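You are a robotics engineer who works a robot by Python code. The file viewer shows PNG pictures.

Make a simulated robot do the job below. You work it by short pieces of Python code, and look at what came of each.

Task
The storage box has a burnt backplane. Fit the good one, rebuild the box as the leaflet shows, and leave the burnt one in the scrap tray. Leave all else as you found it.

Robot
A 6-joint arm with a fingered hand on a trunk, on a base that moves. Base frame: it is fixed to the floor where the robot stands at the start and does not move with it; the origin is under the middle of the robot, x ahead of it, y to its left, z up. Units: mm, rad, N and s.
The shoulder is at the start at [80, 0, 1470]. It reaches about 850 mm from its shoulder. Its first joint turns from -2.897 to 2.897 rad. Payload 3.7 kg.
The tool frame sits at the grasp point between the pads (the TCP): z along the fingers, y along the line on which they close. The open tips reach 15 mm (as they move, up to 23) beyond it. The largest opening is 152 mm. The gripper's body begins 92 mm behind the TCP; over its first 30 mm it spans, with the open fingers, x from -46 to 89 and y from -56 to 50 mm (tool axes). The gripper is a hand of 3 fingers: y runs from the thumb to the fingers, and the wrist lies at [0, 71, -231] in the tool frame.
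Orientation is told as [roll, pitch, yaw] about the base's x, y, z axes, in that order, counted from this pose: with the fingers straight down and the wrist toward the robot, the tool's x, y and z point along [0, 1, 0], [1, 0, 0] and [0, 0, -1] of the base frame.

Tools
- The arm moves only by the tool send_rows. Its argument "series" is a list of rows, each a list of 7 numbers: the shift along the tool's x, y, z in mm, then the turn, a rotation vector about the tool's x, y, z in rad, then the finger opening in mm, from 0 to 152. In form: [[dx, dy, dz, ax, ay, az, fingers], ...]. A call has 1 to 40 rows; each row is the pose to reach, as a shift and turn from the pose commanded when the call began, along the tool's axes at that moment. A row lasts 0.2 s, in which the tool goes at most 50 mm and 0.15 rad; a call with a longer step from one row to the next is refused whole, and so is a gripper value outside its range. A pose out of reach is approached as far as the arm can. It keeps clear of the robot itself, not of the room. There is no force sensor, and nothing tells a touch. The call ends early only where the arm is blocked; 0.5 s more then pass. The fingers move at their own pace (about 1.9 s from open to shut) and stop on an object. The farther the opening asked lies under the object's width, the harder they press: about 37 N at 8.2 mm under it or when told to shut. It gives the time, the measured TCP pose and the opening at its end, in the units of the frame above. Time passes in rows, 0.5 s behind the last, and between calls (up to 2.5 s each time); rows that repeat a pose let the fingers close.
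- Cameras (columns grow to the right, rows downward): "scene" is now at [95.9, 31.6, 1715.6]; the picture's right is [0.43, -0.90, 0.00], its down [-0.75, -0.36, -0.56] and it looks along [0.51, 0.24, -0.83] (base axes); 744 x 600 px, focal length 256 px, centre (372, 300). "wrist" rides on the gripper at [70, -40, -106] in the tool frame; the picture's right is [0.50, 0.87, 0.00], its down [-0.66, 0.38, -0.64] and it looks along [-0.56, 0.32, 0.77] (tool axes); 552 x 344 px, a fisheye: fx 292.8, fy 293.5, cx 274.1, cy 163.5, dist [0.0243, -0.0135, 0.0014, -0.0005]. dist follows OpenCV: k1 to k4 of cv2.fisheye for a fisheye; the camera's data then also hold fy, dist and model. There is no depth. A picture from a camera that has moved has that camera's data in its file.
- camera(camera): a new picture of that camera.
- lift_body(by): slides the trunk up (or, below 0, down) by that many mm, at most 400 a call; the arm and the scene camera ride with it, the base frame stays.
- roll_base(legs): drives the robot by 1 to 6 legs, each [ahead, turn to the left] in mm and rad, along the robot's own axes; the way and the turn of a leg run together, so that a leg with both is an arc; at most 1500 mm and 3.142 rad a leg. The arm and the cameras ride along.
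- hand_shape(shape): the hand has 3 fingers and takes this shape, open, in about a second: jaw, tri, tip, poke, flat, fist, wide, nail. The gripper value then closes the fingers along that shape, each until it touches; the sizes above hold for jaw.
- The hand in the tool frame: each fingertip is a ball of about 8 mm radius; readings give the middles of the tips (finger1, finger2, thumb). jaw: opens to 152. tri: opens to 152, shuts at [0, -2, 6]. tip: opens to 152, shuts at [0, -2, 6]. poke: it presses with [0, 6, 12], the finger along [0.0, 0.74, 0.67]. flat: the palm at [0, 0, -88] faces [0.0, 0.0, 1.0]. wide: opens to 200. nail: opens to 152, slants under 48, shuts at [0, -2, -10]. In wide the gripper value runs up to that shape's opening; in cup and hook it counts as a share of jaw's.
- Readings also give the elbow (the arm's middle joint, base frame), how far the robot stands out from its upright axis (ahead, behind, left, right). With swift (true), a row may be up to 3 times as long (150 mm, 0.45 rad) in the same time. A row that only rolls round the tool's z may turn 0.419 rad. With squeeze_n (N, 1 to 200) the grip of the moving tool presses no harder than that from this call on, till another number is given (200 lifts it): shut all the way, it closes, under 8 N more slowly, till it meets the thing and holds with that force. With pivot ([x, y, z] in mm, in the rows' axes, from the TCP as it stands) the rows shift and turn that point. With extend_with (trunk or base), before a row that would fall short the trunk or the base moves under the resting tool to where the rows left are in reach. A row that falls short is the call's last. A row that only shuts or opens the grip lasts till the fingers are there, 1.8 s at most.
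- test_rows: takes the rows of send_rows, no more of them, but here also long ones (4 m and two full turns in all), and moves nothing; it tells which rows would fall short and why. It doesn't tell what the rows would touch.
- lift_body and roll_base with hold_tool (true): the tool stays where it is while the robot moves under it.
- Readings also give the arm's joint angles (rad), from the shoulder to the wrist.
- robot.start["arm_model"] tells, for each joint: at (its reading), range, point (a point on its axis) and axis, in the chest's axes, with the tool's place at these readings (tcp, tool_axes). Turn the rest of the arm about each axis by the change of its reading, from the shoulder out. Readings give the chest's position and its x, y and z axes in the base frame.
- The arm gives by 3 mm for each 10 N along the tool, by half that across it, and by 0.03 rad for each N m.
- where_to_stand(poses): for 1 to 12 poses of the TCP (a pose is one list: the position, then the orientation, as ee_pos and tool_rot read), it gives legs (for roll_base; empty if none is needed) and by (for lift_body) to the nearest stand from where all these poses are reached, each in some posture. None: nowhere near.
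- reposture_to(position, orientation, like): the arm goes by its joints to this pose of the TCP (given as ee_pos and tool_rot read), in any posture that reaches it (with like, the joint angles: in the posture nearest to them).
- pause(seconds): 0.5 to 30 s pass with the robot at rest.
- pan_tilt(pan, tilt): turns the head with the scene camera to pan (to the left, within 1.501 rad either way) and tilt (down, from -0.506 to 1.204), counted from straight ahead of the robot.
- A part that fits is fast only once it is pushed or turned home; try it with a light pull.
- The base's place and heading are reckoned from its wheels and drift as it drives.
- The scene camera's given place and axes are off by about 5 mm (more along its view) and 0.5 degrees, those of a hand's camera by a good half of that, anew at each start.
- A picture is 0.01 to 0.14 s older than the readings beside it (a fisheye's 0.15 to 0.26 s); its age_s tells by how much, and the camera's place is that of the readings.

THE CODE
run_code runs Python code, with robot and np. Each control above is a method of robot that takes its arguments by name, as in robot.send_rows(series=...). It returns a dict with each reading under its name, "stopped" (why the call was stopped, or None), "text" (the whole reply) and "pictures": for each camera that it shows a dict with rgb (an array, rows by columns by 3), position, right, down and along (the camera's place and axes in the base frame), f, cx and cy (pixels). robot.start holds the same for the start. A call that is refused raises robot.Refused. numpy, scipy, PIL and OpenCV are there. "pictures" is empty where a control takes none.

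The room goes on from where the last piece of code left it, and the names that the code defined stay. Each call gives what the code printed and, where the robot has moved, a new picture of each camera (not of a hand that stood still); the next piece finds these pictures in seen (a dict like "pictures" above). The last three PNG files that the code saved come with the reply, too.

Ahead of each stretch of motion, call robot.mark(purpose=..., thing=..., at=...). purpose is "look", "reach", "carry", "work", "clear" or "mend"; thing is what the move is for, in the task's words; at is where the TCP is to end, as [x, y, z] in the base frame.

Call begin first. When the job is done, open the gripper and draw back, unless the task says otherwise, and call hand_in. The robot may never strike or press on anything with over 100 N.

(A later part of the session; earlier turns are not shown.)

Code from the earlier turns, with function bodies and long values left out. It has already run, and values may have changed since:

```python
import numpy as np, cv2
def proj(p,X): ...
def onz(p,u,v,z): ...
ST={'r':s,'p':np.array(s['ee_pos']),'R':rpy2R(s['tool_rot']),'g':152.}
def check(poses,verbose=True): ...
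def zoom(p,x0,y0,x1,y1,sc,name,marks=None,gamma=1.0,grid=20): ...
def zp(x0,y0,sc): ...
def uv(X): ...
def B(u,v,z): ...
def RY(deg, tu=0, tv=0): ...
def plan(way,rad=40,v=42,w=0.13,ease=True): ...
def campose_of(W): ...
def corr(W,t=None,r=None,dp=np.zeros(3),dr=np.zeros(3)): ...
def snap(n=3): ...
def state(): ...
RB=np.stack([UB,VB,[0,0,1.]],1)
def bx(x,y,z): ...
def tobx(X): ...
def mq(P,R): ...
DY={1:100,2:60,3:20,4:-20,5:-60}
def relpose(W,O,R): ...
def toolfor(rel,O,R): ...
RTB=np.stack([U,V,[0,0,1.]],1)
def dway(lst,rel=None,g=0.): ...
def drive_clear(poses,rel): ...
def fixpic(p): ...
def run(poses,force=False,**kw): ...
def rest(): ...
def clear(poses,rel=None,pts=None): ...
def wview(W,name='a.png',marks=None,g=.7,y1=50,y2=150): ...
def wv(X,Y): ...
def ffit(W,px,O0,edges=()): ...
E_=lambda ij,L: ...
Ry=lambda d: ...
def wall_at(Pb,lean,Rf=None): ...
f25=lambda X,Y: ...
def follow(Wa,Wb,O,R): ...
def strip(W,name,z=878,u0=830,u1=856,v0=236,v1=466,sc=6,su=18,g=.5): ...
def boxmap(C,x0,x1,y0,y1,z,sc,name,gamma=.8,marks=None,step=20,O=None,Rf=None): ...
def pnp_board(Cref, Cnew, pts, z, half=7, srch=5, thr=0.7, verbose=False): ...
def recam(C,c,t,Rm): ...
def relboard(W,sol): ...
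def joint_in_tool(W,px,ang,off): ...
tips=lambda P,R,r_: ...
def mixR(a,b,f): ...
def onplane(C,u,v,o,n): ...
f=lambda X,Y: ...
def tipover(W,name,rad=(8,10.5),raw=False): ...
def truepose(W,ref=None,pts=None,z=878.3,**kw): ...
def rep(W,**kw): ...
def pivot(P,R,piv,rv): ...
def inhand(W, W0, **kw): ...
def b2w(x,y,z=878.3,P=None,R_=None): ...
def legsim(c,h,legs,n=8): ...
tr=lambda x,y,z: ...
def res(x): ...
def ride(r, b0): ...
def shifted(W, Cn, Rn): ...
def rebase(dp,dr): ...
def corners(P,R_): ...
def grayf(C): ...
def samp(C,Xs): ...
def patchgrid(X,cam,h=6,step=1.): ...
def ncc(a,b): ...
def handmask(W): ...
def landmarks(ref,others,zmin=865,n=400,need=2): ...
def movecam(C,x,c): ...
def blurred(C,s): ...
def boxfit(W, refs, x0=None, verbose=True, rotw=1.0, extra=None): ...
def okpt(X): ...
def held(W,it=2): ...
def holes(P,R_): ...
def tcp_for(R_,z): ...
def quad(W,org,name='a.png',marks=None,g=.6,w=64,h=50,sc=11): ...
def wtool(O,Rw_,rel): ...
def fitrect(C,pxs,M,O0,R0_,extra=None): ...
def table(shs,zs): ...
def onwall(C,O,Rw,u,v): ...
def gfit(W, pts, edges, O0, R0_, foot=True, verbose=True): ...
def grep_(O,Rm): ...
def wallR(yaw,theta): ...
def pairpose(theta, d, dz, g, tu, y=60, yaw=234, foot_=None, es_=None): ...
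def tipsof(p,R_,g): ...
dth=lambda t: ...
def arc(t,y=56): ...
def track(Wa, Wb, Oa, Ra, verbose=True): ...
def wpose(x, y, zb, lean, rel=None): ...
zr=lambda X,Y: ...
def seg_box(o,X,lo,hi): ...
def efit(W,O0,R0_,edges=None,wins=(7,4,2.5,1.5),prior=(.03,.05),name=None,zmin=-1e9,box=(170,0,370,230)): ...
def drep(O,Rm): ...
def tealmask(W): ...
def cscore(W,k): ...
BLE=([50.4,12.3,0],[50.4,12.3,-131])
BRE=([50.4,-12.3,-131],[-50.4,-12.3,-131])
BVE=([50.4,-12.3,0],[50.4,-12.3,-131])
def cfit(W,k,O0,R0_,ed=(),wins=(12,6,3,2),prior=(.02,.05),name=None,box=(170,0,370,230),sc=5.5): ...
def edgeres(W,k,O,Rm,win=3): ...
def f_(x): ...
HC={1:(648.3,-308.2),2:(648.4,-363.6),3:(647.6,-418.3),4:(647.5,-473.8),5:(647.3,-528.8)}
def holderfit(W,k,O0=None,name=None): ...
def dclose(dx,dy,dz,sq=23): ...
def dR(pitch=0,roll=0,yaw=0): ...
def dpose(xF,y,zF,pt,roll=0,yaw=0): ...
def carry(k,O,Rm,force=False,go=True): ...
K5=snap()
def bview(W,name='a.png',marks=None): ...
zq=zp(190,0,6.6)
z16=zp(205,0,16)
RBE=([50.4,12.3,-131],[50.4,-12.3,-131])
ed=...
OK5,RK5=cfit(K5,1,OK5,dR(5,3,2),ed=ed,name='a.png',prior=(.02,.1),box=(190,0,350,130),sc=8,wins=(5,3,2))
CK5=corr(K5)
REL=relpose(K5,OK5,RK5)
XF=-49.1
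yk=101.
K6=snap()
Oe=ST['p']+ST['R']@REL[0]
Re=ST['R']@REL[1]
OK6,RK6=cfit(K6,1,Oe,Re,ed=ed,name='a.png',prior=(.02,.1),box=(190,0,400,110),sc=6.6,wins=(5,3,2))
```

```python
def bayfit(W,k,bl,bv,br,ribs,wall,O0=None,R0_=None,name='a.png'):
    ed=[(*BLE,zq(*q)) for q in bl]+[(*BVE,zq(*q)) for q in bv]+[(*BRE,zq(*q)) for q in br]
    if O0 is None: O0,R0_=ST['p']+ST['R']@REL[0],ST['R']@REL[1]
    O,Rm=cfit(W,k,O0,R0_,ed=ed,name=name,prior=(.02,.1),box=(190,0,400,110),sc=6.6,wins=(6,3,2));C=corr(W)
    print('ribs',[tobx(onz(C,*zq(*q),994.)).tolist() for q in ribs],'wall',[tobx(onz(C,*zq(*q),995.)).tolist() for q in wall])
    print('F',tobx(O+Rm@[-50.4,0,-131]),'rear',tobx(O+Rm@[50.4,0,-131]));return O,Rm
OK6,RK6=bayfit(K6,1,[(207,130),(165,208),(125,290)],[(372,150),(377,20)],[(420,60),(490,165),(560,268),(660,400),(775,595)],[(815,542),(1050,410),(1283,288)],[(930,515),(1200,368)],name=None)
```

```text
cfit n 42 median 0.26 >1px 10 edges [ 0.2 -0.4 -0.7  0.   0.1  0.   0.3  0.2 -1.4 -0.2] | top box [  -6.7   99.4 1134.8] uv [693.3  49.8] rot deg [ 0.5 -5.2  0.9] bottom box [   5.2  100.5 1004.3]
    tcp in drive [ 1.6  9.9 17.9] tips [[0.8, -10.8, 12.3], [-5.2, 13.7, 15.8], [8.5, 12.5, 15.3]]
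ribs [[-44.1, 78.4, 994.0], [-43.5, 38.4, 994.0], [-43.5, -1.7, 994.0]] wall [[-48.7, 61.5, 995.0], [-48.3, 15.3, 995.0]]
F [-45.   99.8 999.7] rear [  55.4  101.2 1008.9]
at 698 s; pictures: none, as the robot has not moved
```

```python
REL=relpose(K6,OK6,RK6);XF=-48.6;yk=98.5
def enter(XF,yk,yaw=.3,roll=0):
    return dway([dpose(XF+dx_,yk,z_,pt,roll,yaw) for dx_,z_,pt in ((3.8,997,5),(3.6,993.5,5),(2.4,991,5),(.3,989.5,5),(.2,985,4.8),(.5,979,4.2),(.8,971,3.3),(1.1,962,2.2),(1.4,952,1.1),(1.5,942,.3))])
run(enter(XF,yk))
rest();K7=snap();state()
OK7,RK7=cfit(K7,1,ST['p']+ST['R']@REL[0],ST['R']@REL[1],name='a.png',prior=(.02,.3),box=(170,0,400,200),sc=6)
```

```text
rows 10 margin 0.043 max dq 0.04 bad [] q end [-0.21  0.36  0.    1.96  0.07 -1.65  2.95]
{'stopped': None, 't': 700.5, 'finger_gap': 17.0, 'joint angles': [-0.208, 0.363, 0.0, 1.958, 0.063, -1.67, 2.951], 'robot x, y, heading': [220.2, -20.6, 0.303]} chest z 1478.4
meas-cmd uv [-2.   1.2  0.6] [-0.01   0.005 -0.001]
tcp [ 704.    58.1 1090.5] cmd [ 706.1   57.  1089.9] rot err [-0.01   0.005 -0.001] gap 17.0 [[17.4, 10.1, 7.4], [-6.7, 4.1, 1.8], [-0.7, -6.8, 1.3]]
cfit n 37 median 0.14 >1px 1 edges [] | top box [   1.9   98.3 1071.7] uv [701.9  48.7] rot deg [-0.2  0.1  0.6] bottom box [  1.6  97.9 940.7]
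    tcp in drive [ 1.8  9.6 19.1] tips [[0.9, -11.0, 13.4], [-4.9, 13.5, 17.0], [7.5, 13.3, 17.4]]
at 701 s; pictures: scene, wrist, a.png
```

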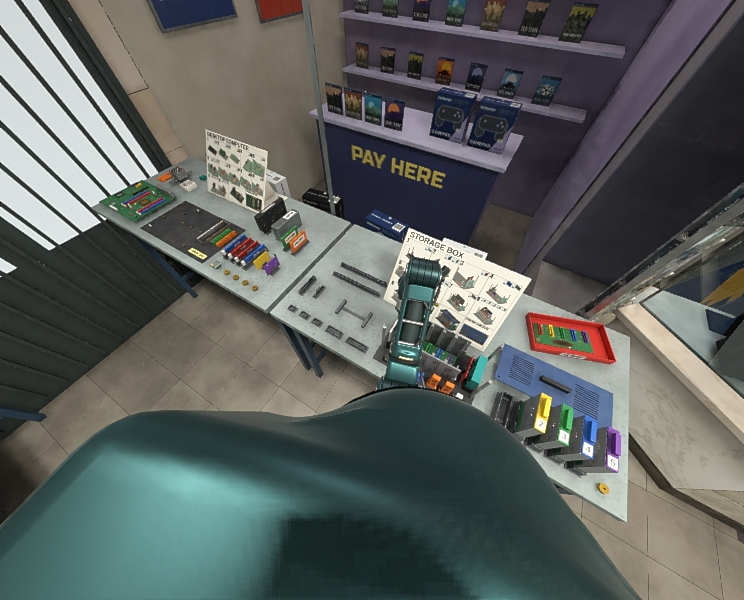

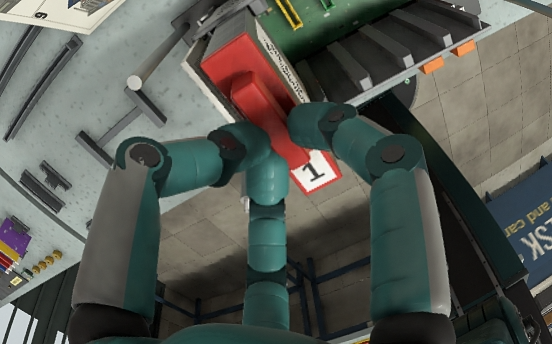

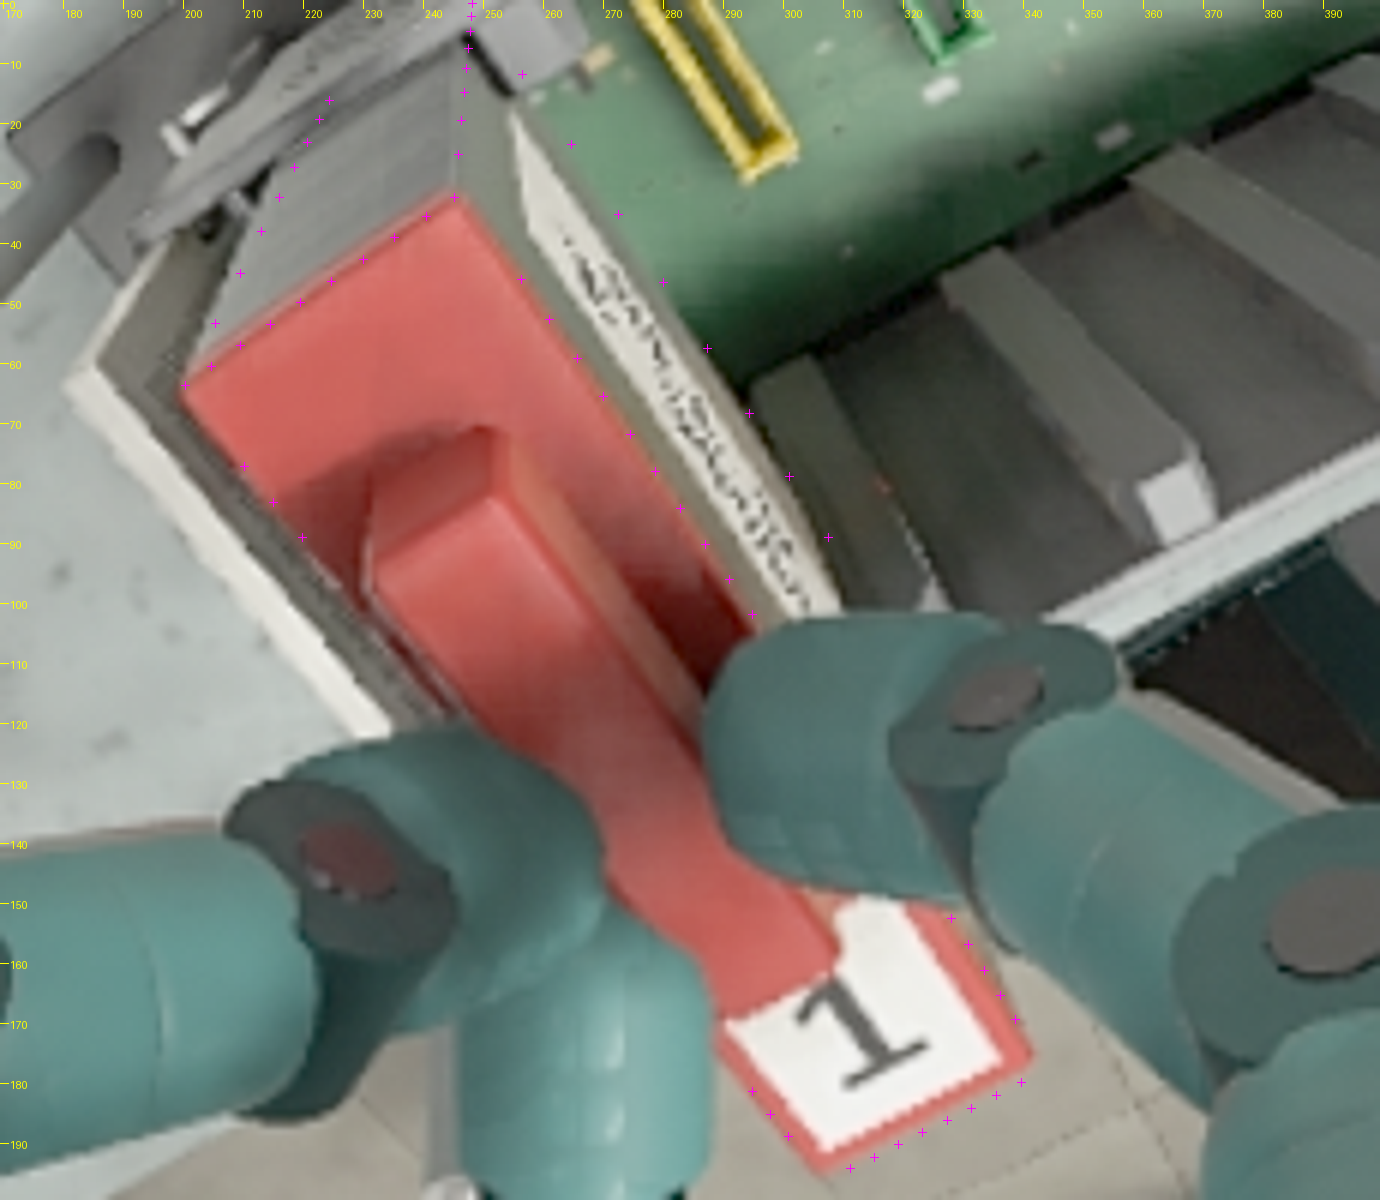

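```python
run(plan(dway([dpose(XF+1.5,yk,897,0,0,.3)]),v=10))
robot.mark(purpose="work",thing="drive 1",at=dway([dpose(XF+1.5,yk,885,0,0,.3)])[0][0].tolist())
run(dway([dpose(XF+1.5,yk,z_,0,0,.3) for z_ in (894,891,888,886,884.5)]))
rest();K8=snap();state()
OK8,RK8=cfit(K8,1,bx(2,98.5,1019),RB,name='a.png',prior=(.02,.6),box=(170,0,400,200),sc=6)
```

```text
rows 7 margin 0.05 max dq 0.03 bad [] q end [-0.2   0.3   0.    1.86  0.07 -1.5   2.94]
{'stopped': None, 't': 702.9, 'finger_gap': 17.0, 'joint angles': [-0.208, 0.298, 0.0, 1.866, 0.063, -1.513, 2.941], 'robot x, y, heading': [220.2, -20.6, 0.303]} chest z 1478.4
meas-cmd uv [-3.7  0.8 -0.5] [-0.009 -0.    -0.001]
rows 5 margin 0.061 max dq 0.02 bad [] q end [-0.2   0.28  0.    1.83  0.07 -1.46  2.94]
{'stopped': None, 't': 704.1, 'finger_gap': 17.2, 'joint angles': [-0.208, 0.286, 0.0, 1.841, 0.061, -1.475, 2.939], 'robot x, y, heading': [220.2, -20.6, 0.303]} chest z 1478.2
meas-cmd uv [-3.3  1.8  2.9] [-0.007 -0.003  0.   ]
tcp [ 704.4   60.8 1036.5] cmd [ 706.9   57.  1032.1] rot err [-0.008 -0.005  0.001] gap 17.2 [[17.4, 10.1, 7.4], [-6.7, 4.1, 1.8], [-0.7, -6.8, 1.3]]
cfit n 37 median 0.16 >1px 1 edges [] | top box [   2.2   99.9 1017.9] uv [702.2  50.3] rot deg [0.  1.  0.3] bottom box [ -0.   99.9 886.9]
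    tcp in drive [ 1.5  9.8 18.4] tips [[0.8, -10.8, 12.8], [-5.2, 13.7, 16.2], [7.2, 13.5, 16.9]]
at 705 s; pictures: scene, wrist, a.png
```

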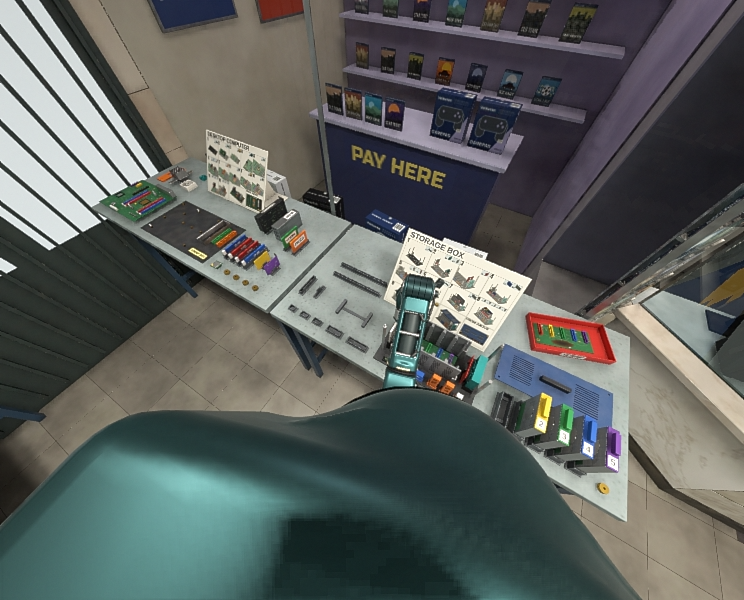

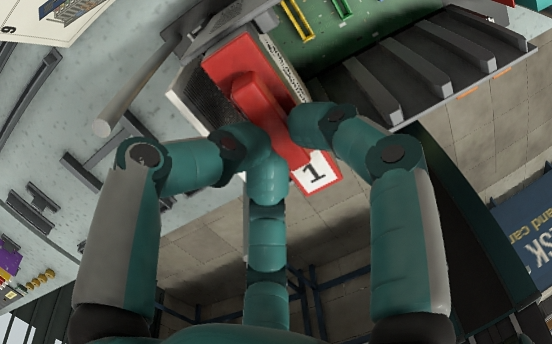

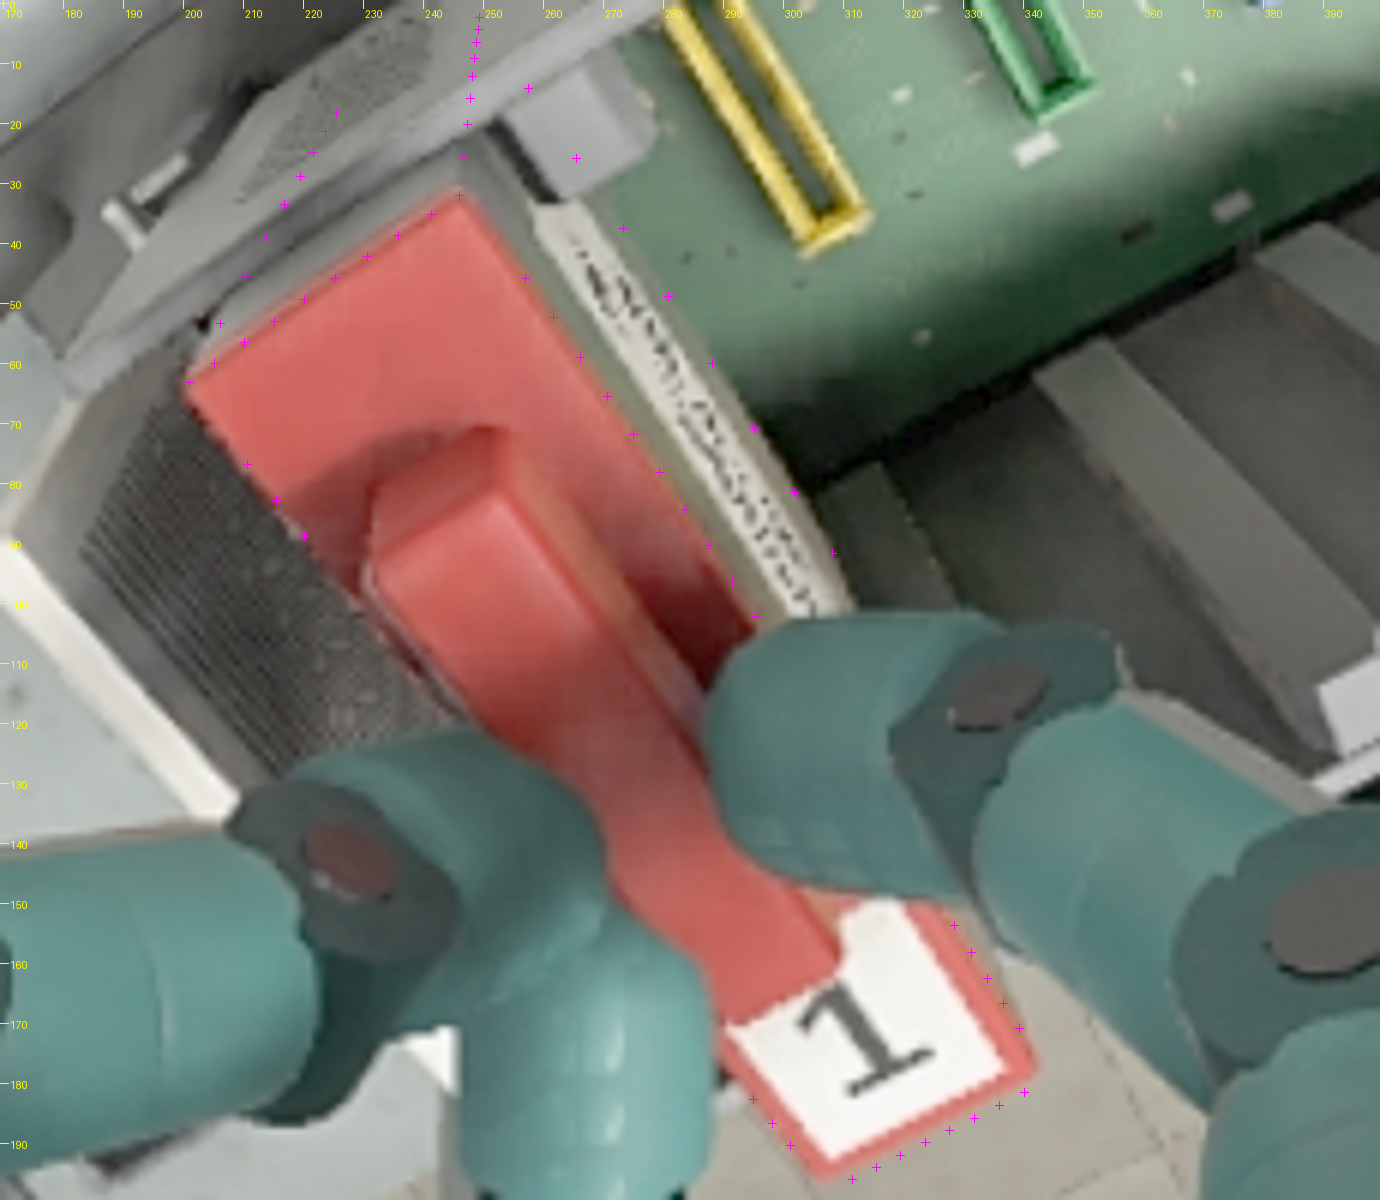

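```python
def zavg(n=1):
    return np.mean([campose_of(fixpic(robot.camera(camera='wrist')['pictures']['wrist']))[0] for _ in range(n)],0)
print(uv(campose_of(K8)[0]),K8['read']['joint angles'])
run(dway([dpose(XF+1.5,yk,z_,0,0,.3) for z_ in (883,881.5)]))
rest();K9=snap();state()
print(uv(campose_of(K9)[0]),K9['read']['joint angles'])
OK9,RK9=cfit(K9,1,OK8,RK8,prior=(.02,.6))
def flow(Wa,Wb,pts,h=8):
    ga,gb=[cv2.resize(cv2.cvtColor(W_['rgb'],cv2.COLOR_RGB2GRAY).astype(np.float32),None,fx=4,fy=4,interpolation=cv2.INTER_CUBIC) for W_ in (Wa,Wb)];out=[]
    for u_,v_ in pts:
        a=ga[(v_-h)*4:(v_+h)*4,(u_-h)*4:(u_+h)*4];y0=max(0,(v_-h-5)*4);b=gb[y0:(v_+h+5)*4,(u_-h-5)*4:(u_+h+5)*4]
        m=cv2.matchTemplate(b,a,cv2.TM_CCOEFF_NORMED);_,mx,_,(i,j)=cv2.minMaxLoc(m);out.append((i/4-5,(j+y0)/4-(v_-h),round(mx,2)))
    return out
print(flow(K8,K9,[(246,33),(203,64),(312,186),(338,177),(265,25),(308,36),(395,118),(183,62)]))
```

```text
[ 704.1   60.1 1036.3] [-0.209, 0.288, 0.0, 1.841, 0.059, -1.477, 2.941]
rows 2 margin 0.071 max dq 0.02 bad [] q end [-0.2   0.28  0.    1.82  0.08 -1.45  2.93]
{'stopped': None, 't': 705.2, 'finger_gap': 17.2, 'joint angles': [-0.209, 0.286, 0.0, 1.841, 0.061, -1.471, 2.939], 'robot x, y, heading': [220.2, -20.6, 0.303]} chest z 1477.9
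meas-cmd uv [-2.5  3.8  7.2] [-0.005 -0.007  0.002]
tcp [ 704.4   60.8 1036.3] cmd [ 706.9   57.  1029.1] rot err [-0.005 -0.007  0.002] gap 17.2 [[17.4, 10.1, 7.4], [-6.7, 3.7, 1.3], [-0.7, -6.8, 1.3]]
[ 705.1   59.7 1035.6] [-0.209, 0.286, 0.0, 1.841, 0.061, -1.471, 2.941]
cfit n 41 median 0.16 >1px 1 edges [] | top box [   3.1   99.6 1016.5] uv [703.1  49.9] rot deg [-0.1  1.7  0.5] bottom box [ -0.7  99.3 885.6]
    tcp in drive [ 1.4  9.8 19.2] tips [[0.8, -10.9, 13.5], [-4.9, 13.8, 17.4], [7.2, 13.4, 17.7]]
[(0.25, 0.0, 0.98), (0.25, 0.25, 0.98), (0.25, 0.5, 0.99), (0.25, 0.5, 0.99), (0.75, -0.25, 0.99), (0.5, 0.0, 0.96), (0.5, 0.0, 0.99), (0.25, 0.0, 0.97)]
at 706 s; pictures: scene, wrist
```

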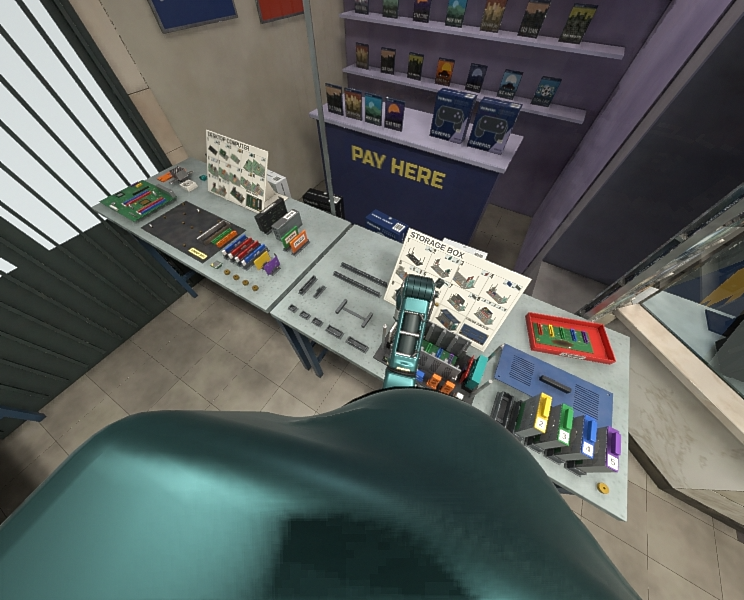

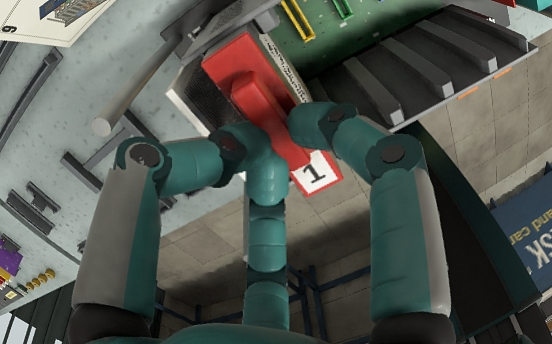

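```python
def next_drive(k,zrel=1036.3):
    p=ST['p'].copy();Rn=ST['R'].copy();p[2]=zrel
    rel_=[(p,Rn,0),(p+B(-1.5,-3.5,.5),Rn,32)]
    sv=(ST['p'],ST['g']);ST['p'],ST['g']=rel_[-1][0],32
    tg=B(HC[k][0]+8,HC[k][1]+2.5,1022)
    fl=plan([(p+B(-2,-4,52),RY(210),35),(np.r_[tg[:2],1088],RY(210),35),(np.r_[tg[:2],1045],RY(210),35)],rad=[28,35],v=44,ease=False)
    ST['p'],ST['g']=sv
    fl=[(rel_[-1][0]+[0,0,10],mixR(Rn,RY(210),.2),35)]+fl+[(np.r_[tg[:2],z_],RY(210),35) for z_ in (1032,1025,1022)]
    clear(fl);print([uv(q[0]).tolist() for q in fl])
    robot.mark(purpose="clear",thing=f"drive {k-1}",at=(p+[0,0,52]).tolist());run(rel_+fl[:2])
    robot.mark(purpose="reach",thing=f"drive {k}",at=tg.tolist());run(fl[2:])
    rest();W=snap();state();O,Rm=cfit(W,k,B(HC[k][0]+5,HC[k][1]-1.5,1005),RTB,name='a.png',prior=(.02,np.array([3,3,.3])));return W,O,Rm
K10,OK10,RK10=next_drive(2)
```

```text
{'hand post': 31.6, 'hand filter': 51.2}
[[705.4, 53.5, 1046.8], [704.6, 49.5, 1076.8], [700.2, 13.0, 1088.3], [695.5, -27.4, 1088.2], [690.8, -67.7, 1088.2], [686.0, -108.1, 1088.2], [681.3, -148.5, 1088.2], [676.6, -188.8, 1088.1], [671.8, -229.2, 1088.1], [667.1, -269.6, 1088.1], [662.4, -309.9, 1088.0], [657.8, -349.1, 1081.9], [656.4, -361.1, 1045.0], [656.4, -361.1, 1032.0], [656.4, -361.1, 1025.0], [656.4, -361.1, 1022.0]]
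rows 4 margin 0.069 max dq 0.1 bad [] q end [-0.14  0.32  0.    1.95  0.17 -1.6   2.91]
{'stopped': None, 't': 707.7, 'finger_gap': 35.5, 'joint angles': [-0.148, 0.326, 0.0, 1.957, 0.157, -1.621, 2.92], 'robot x, y, heading': [220.2, -20.6, 0.303]} chest z 1478.9
meas-cmd uv [-1.4  0.   1.1] [-0.013  0.004 -0.003]
rows 14 margin 0.137 max dq 0.13 bad [] q end [ 0.92  0.5   0.    1.42  0.69 -1.7   1.96]
{'stopped': None, 't': 711.0, 'finger_gap': 35.3, 'joint angles': [0.92, 0.494, 0.0, 1.447, 0.681, -1.721, 1.963], 'robot x, y, heading': [220.2, -20.6, 0.303]} chest z 1478.5
meas-cmd uv [-3.1 -1.   3.7] [-0.008  0.     0.004]
tcp [ 653.2 -362.1 1025.8] cmd [ 656.4 -361.1 1022. ] rot err [-0.008  0.     0.004] gap 35.3 [[22.6, 13.2, 4.8], [-23.2, 12.7, 5.9], [0.0, -26.2, 5.8]]
cfit n 37 median 0.15 >1px 0 edges [] | top box [ -45.3 -316.3 1006.7] uv [ 652.8 -365.7] rot deg [ 0.   0.  -0.6] bottom box [ -45.3 -316.2  875.7]
    tcp in drive [-0.   3.5 19.2] tips [[0.3, -22.7, 14.7], [-22.9, 16.8, 13.2], [22.4, 17.0, 13.2]]
at 711 s; pictures: scene, wrist, a.png
```

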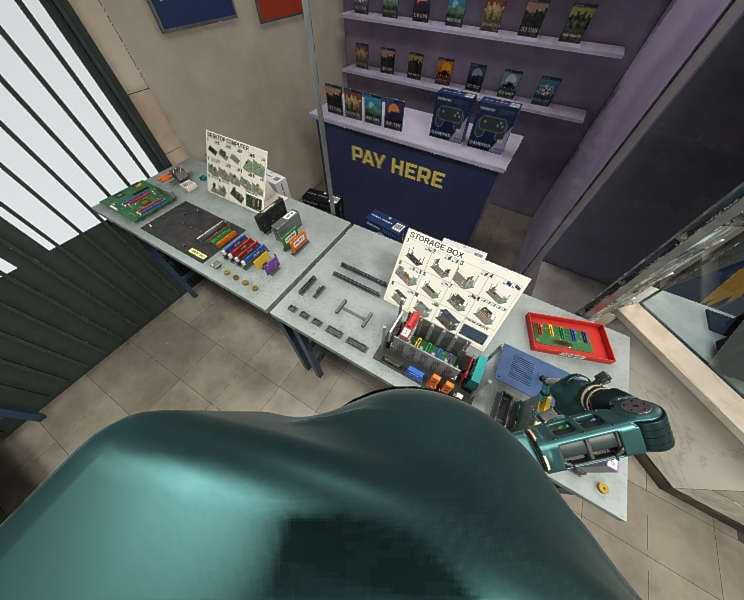

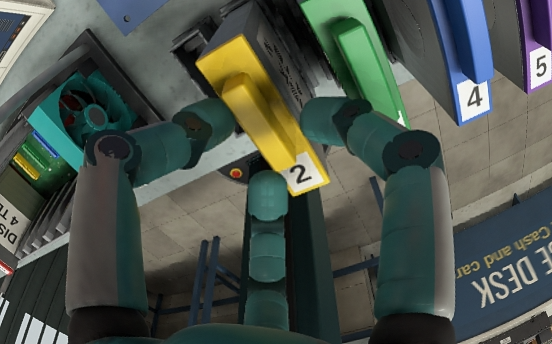

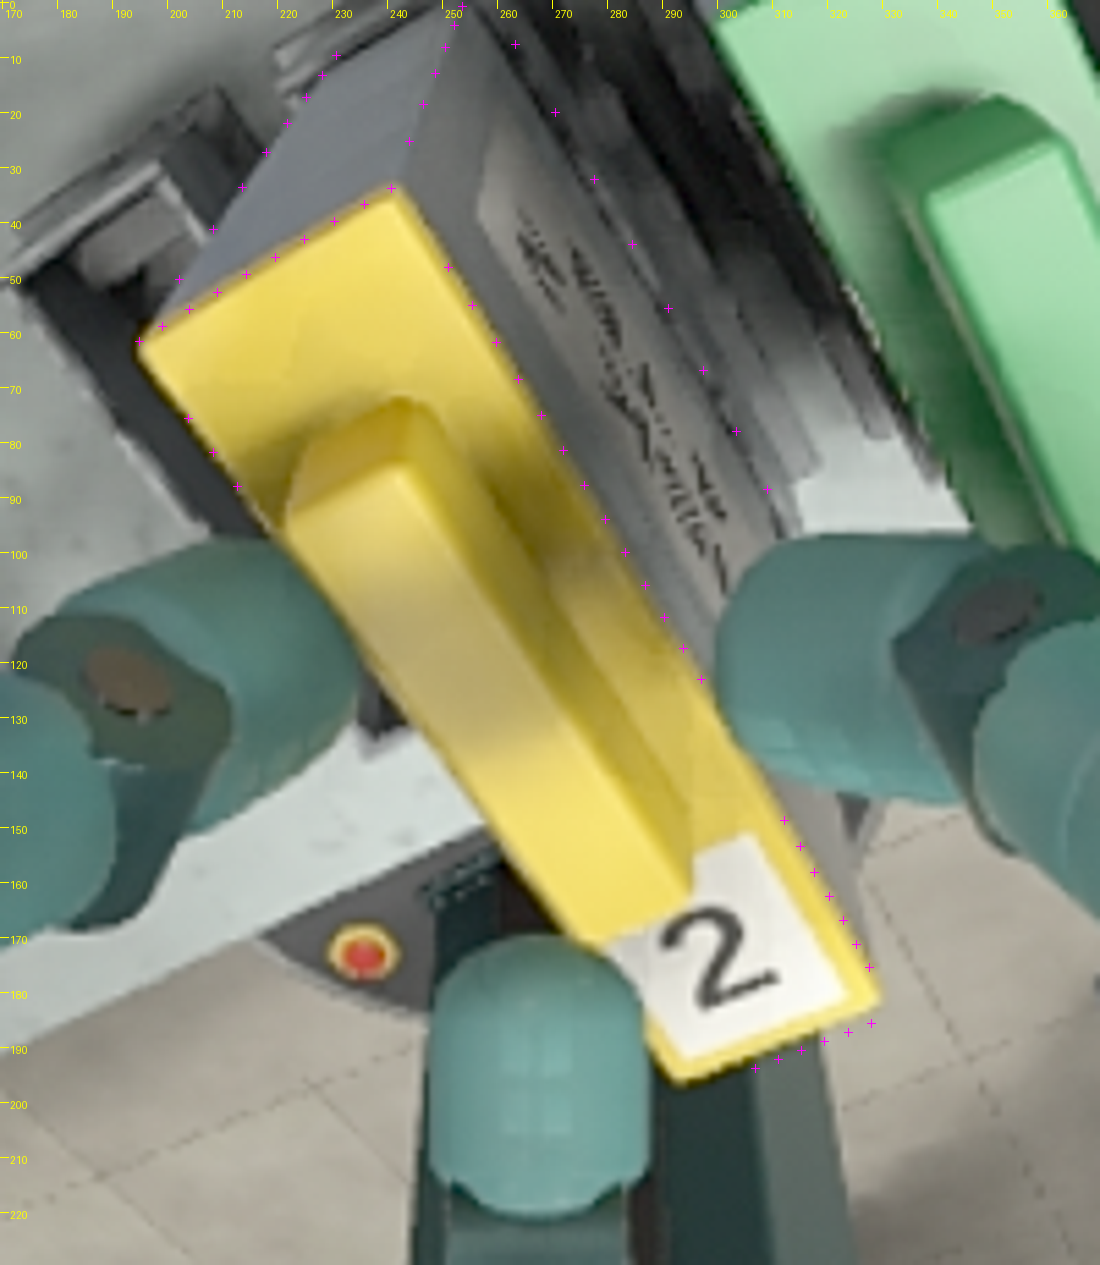

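```python
def take(k,O,dx,dy,dz):
    dclose(dx,dy,dz)
    robot.mark(purpose="carry",thing=f"drive {k}",at=bx(2,DY[k]+9,1036).tolist())
    p=ST['p'].copy();run([(p,ST['R'],0)]*2+[(p+B(0,.5,d_),ST['R'],0) for d_ in (2,5,9,13)])
    rest();W=snap();state();O,Rm=cfit(W,k,O+B(-1,2,11),RTB,name='a.png',prior=(.02,.3));return W,O,Rm
K11,OK11,RK11=take(2,OK10,.5,1.5,-2.6)
```

```text
rows 3 margin 0.309 max dq 0.02 bad [] q end [ 0.9   0.47  0.    1.47  0.67 -1.69  1.97]
{'stopped': None, 't': 712.5, 'finger_gap': 11.5, 'joint angles': [0.897, 0.471, 0.0, 1.482, 0.658, -1.712, 1.974], 'robot x, y, heading': [220.2, -20.6, 0.303]} chest z 1478.5
meas-cmd uv [-3.2 -0.2  3.9] [-0.009  0.005  0.005]
rows 6 margin 0.279 max dq 0.02 bad [] q end [ 0.9   0.48  0.    1.5   0.67 -1.73  2.  ]
{'stopped': None, 't': 714.3, 'finger_gap': 10.6, 'joint angles': [0.895, 0.482, 0.0, 1.517, 0.663, -1.747, 2.004], 'robot x, y, heading': [220.2, -20.6, 0.303]} chest z 1477.4
meas-cmd uv [-1.5 -0.9  3.9] [-0.006  0.009  0.005]
tcp [ 655.5 -355.4 1036.3] cmd [ 656.9 -354.3 1032.4] rot err [-0.006  0.009  0.005] gap 10.6 [[18.5, 9.7, 5.6], [-5.7, 3.1, 5.1], [-0.3, -6.7, 3.4]]
cfit n 33 median 0.14 >1px 0 edges [] | top box [ -43.4 -315.2 1018.8] uv [ 654.7 -364.7] rot deg [ 0.6 -0.1 -0. ] bottom box [ -43.2 -314.   887.8]
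    tcp in drive [ 0.4 10.7 15.4] tips [[1.4, -10.4, 10.6], [-5.2, 13.8, 10.2], [6.0, 14.2, 11.8]]
at 715 s; pictures: scene, wrist, a.png
```

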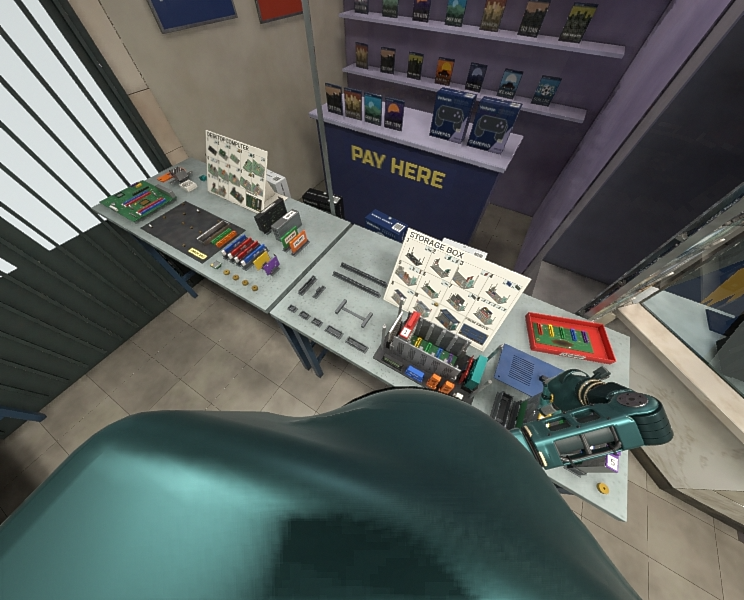

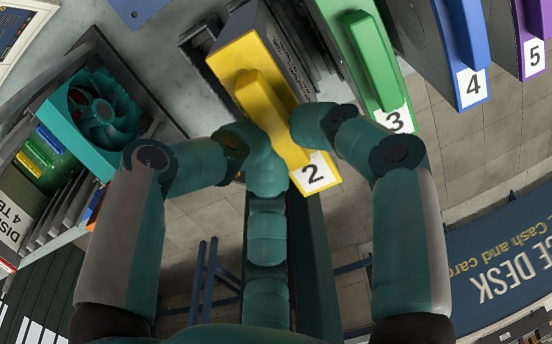

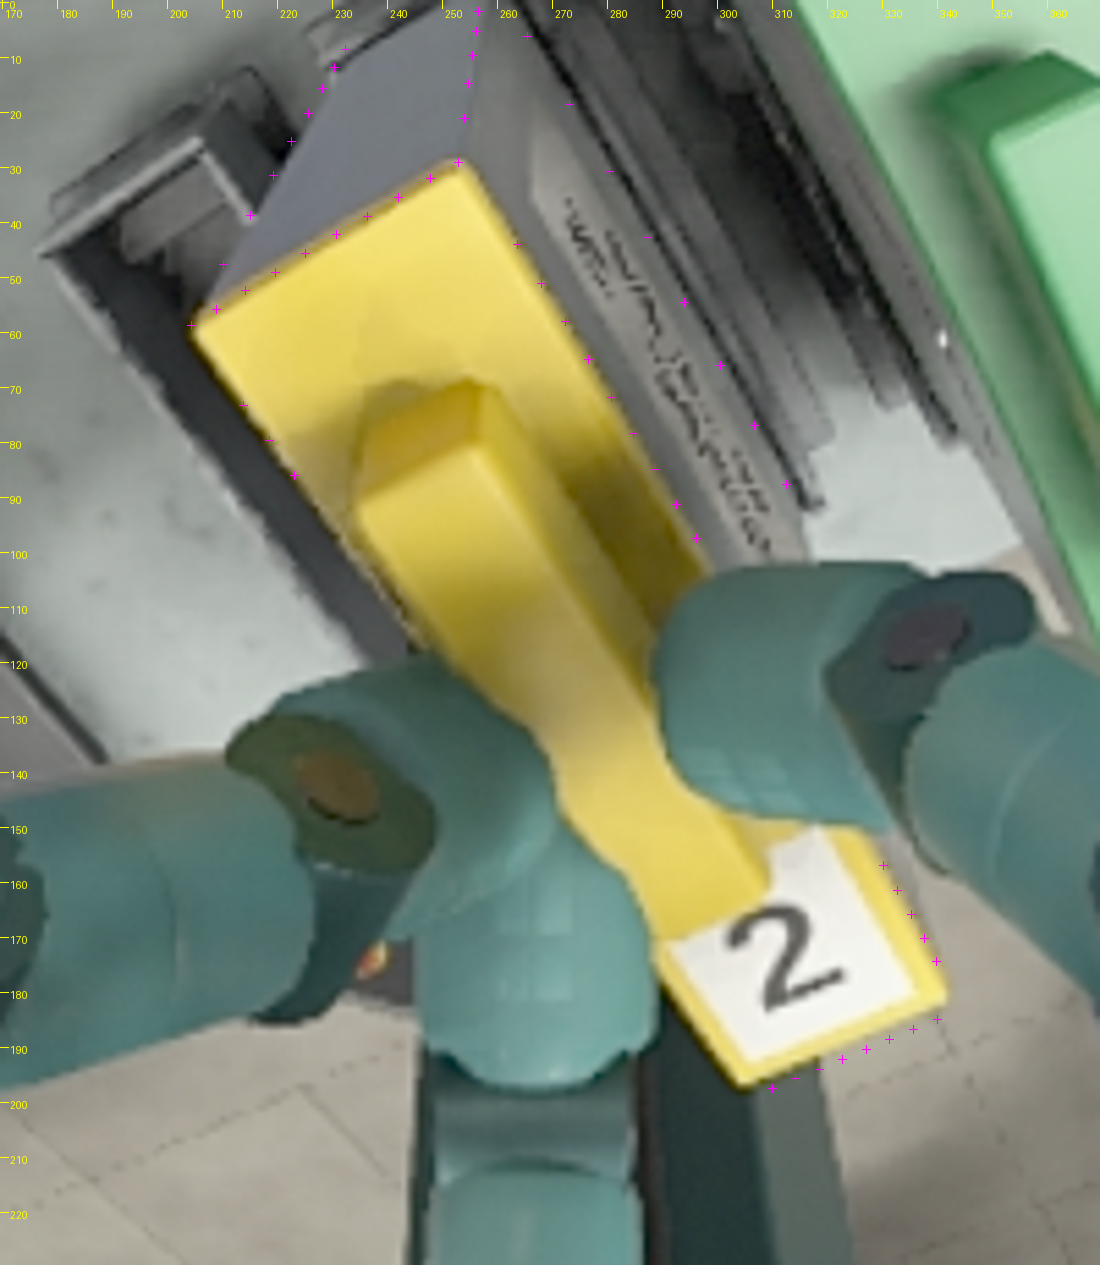

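```python
def truerel(W,O,Rm):
    pc,Rc=campose_of(W);Rt=W['cmd'][1];return Rt.T@(O-pc)+Rt.T@B(-1.5,1.5,0),Rt.T@Rm
def carry(k,O,Rm,go=True):
    y0=tobx(O)[1];yk=DY[k]-1.
    Oe=ST['p']+ST['R']@REL[0]
    lst=[(Oe+[0,0,45],Rm),(bx(-15,y0+(15 if k>1 else 0),1140),dR(3)),(bx(48,-232,1207),dR(5)),(bx(48,-125,1205),dR(5))]
    rads=[25,50,45,45 if k<5 else 30]
    if k<4: lst+=[(bx(12,yk-14,1170),dR(5))];rads+=[22]
    else: lst+=[(bx(20,yk-6,1178),dR(5))];rads+=[15]
    lst+=[dpose(-49+4.5,yk,1003,5)]
    poses=plan(dway(lst),rad=rads,v=32,w=.08)
    print('clear of posts',drive_clear(poses,REL),'last rows',[tobx(p_+R_@REL[0]).tolist() for p_,R_,_ in poses[-6:]])
    if not go: check(poses);return poses
    run(poses);rest();W=snap();state()
    O,Rm=cfit(W,k,ST['p']+ST['R']@REL[0],ST['R']@REL[1],prior=(.02,.3));bview(W);return W,O,Rm
REL=truerel(K11,OK11,RK11)
K12,OK12,RK12=carry(2,OK11,RK11)
```

```text
clear of posts 18.5 last rows [[30.0, -39.8, 1187.5], [23.8, -10.7, 1181.5], [17.6, 18.5, 1175.5], [9.0, 44.6, 1164.0], [-0.9, 55.2, 1146.6], [-5.7, 59.0, 1137.9]]
rows 20 margin 0.022 max dq 0.08 bad [] q end [-0.08  0.39  0.    2.2   0.2  -1.85  2.89]
{'stopped': None, 't': 719.5, 'finger_gap': 10.5, 'joint angles': [-0.087, 0.391, 0.0, 2.199, 0.187, -1.852, 2.887], 'robot x, y, heading': [220.2, -20.6, 0.303]} chest z 1477.1
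meas-cmd uv [-0.4  0.9 -0.3] [-0.01   0.003  0.002]
tcp [ 694.2   20.2 1153. ] cmd [ 694.8   18.5 1153.4] rot err [-0.01   0.003  0.002] gap 10.5 [[18.5, 9.7, 5.6], [-4.9, 2.3, 5.1], [-0.3, -5.9, 2.9]]
cfit n 38 median 0.06 >1px 0 edges [] | top box [  -5.8   58.7 1139.8] uv [694.    9.1] rot deg [-0.3 -4.6  0.6] bottom box [   4.7   58.1 1009.2]
    tcp in drive [ 0.6 11.  15.3] tips [[1.4, -10.1, 10.6], [-3.8, 13.9, 10.1], [5.6, 14.0, 12.3]]
at 720 s; pictures: scene, wrist, a.png
```

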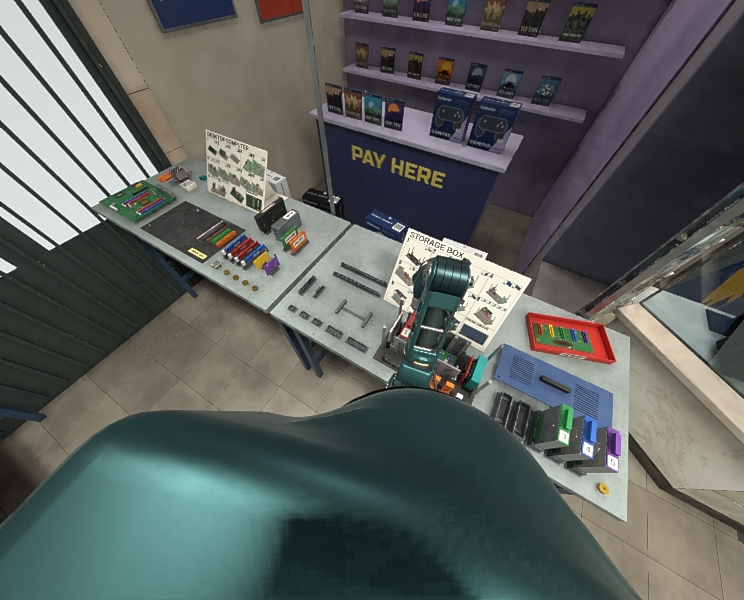

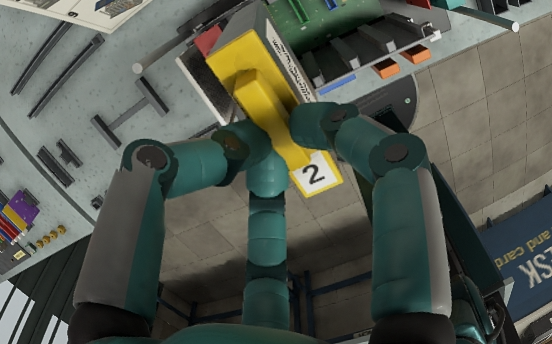

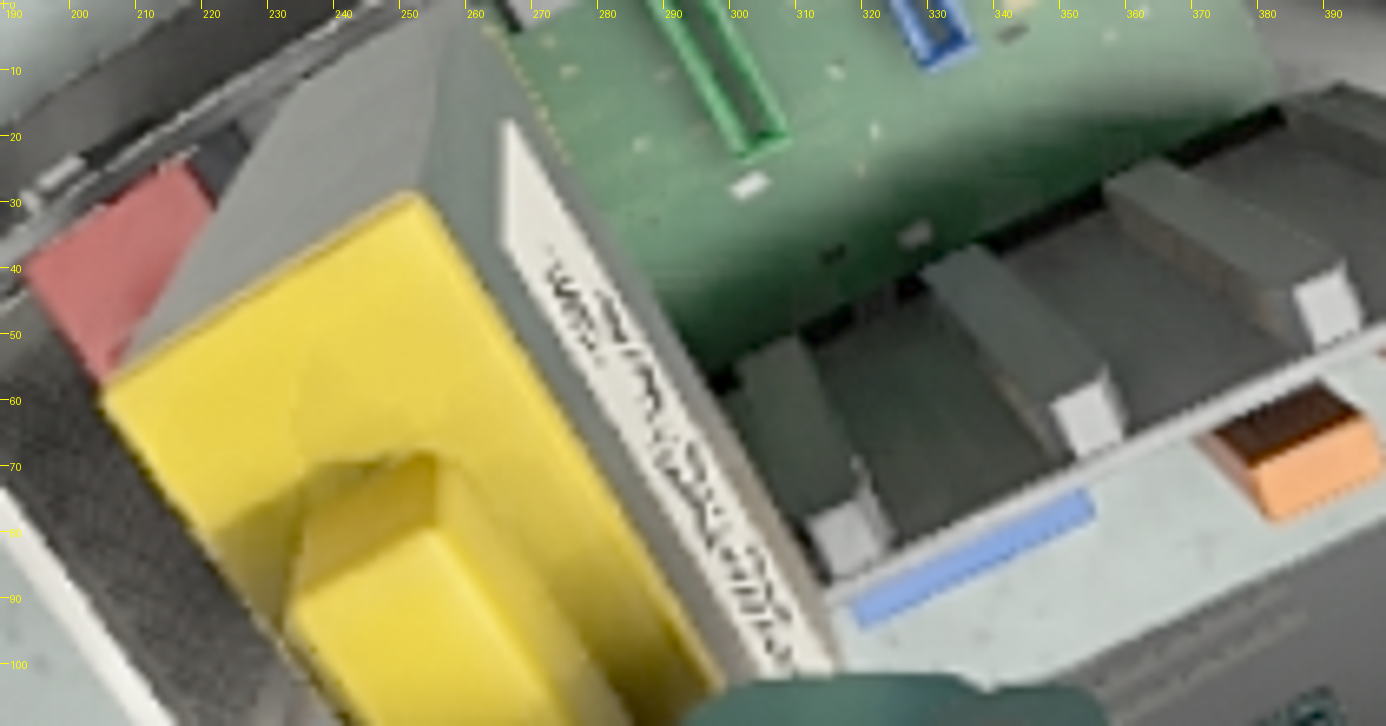

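```python
OK12,RK12=bayfit(K12,2,[(275,125),(215,215),(150,305)],[(428,150),(437,70)],[(500,55),(570,170),(660,305),(725,410),(815,585)],[(845,540),(1088,420),(1328,308)],[(950,528),(1250,380)])
```

```text
cfit n 38 median 0.14 >1px 0 edges [ 0.3  0.1 -0.8  0.6 -0.7  0.2  0.4 -0.7 -1.1  0.1] | top box [  -6.    58.9 1138.5] uv [693.8   9.3] rot deg [-0.1 -3.5  0.8] bottom box [   1.9   58.8 1007.8]
    tcp in drive [ 0.6 10.8 16.5] tips [[1.5, -10.3, 11.8], [-3.7, 13.7, 11.2], [5.7, 13.8, 13.6]]
ribs [[-44.6, 39.5, 994.0], [-44.3, -0.9, 994.0], [-44.2, -41.3, 994.0]] wall [[-49.8, 24.7, 995.0], [-49.0, -25.7, 995.0]]
F [ -48.4   58.  1004.7] rear [  52.2   59.5 1010.8]
at 720 s; pictures: a.png
```

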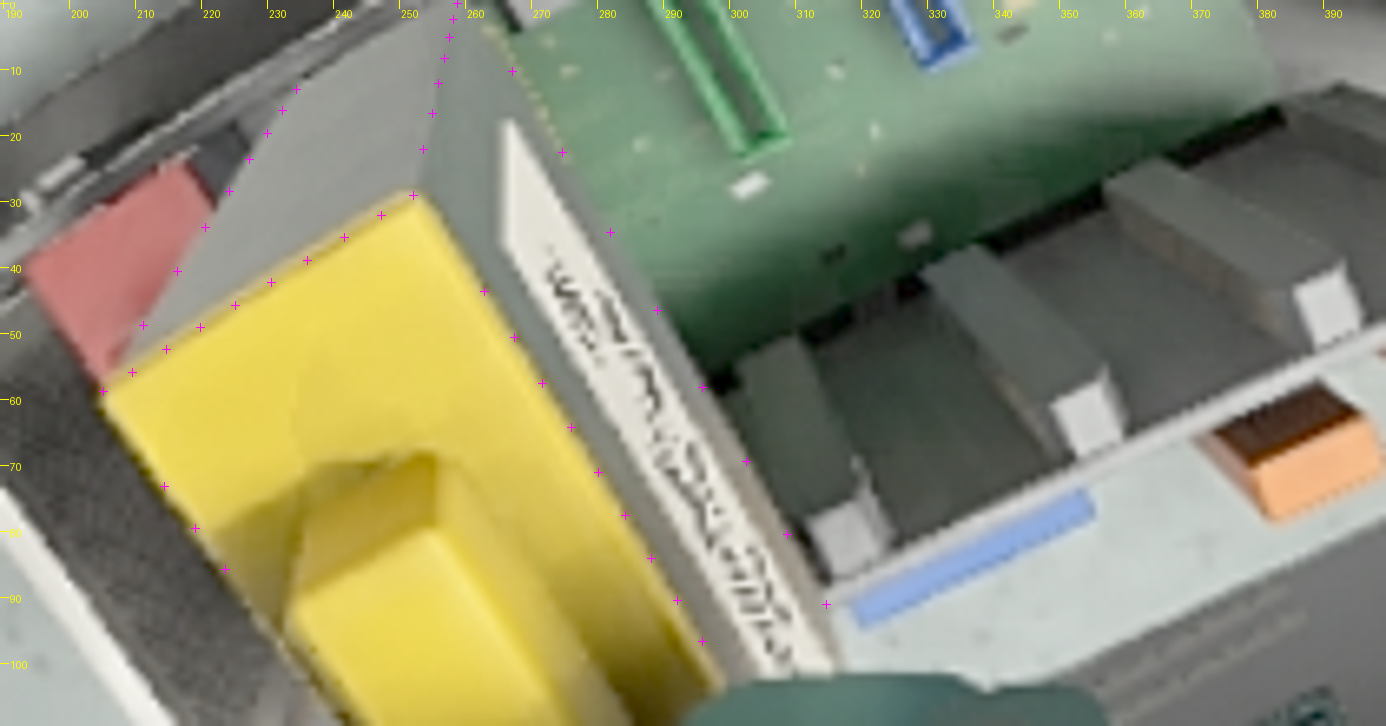

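```python
def enter1(W,O,Rm,k,XF_,yk_,yaw=.2):
    global REL,XF,yk
    REL=relpose(W,O,Rm);XF,yk=XF_,yk_
    run(dway([dpose(XF+dx_,yk,z_,pt,0,yaw) for dx_,z_,pt in ((3.5,1001,4.6),(3.8,997,5),(3.6,993.5,5),(2.4,991,5),(.3,989.5,5),(.2,985,4.8),(.5,979,4.2))]))
    rest();W=snap();state();O,Rm=cfit(W,k,ST['p']+ST['R']@REL[0],ST['R']@REL[1],prior=(.02,.3));bview(W);return W,O,Rm
K13,OK13,RK13=enter1(K12,OK12,RK12,2,-49.5,59.5)
```

```text
rows 7 margin 0.112 max dq 0.03 bad [] q end [-0.09  0.31  0.    2.19  0.18 -1.75  2.88]
{'stopped': None, 't': 722.0, 'finger_gap': 10.2, 'joint angles': [-0.093, 0.311, 0.0, 2.194, 0.175, -1.752, 2.876], 'robot x, y, heading': [220.2, -20.6, 0.303]} chest z 1477.1
meas-cmd uv [-2.1  1.9  0.2] [-0.008  0.002  0.004]
tcp [ 690.2   21.  1128.4] cmd [ 692.4   19.2 1128.2] rot err [-0.008  0.002  0.004] gap 10.2 [[18.5, 9.7, 5.6], [-4.9, 2.3, 5.1], [-0.3, -5.9, 2.9]]
cfit n 38 median 0.11 >1px 0 edges [] | top box [ -10.3   60.  1110.1] uv [689.5  10.4] rot deg [ 0.  -4.7  0.5] bottom box [  0.3  60.  979.5]
    tcp in drive [ 0.9 10.6 17.4] tips [[1.6, -10.5, 12.6], [-3.5, 13.5, 12.1], [5.9, 13.7, 14.5]]
at 722 s; pictures: scene, wrist, a.png
```

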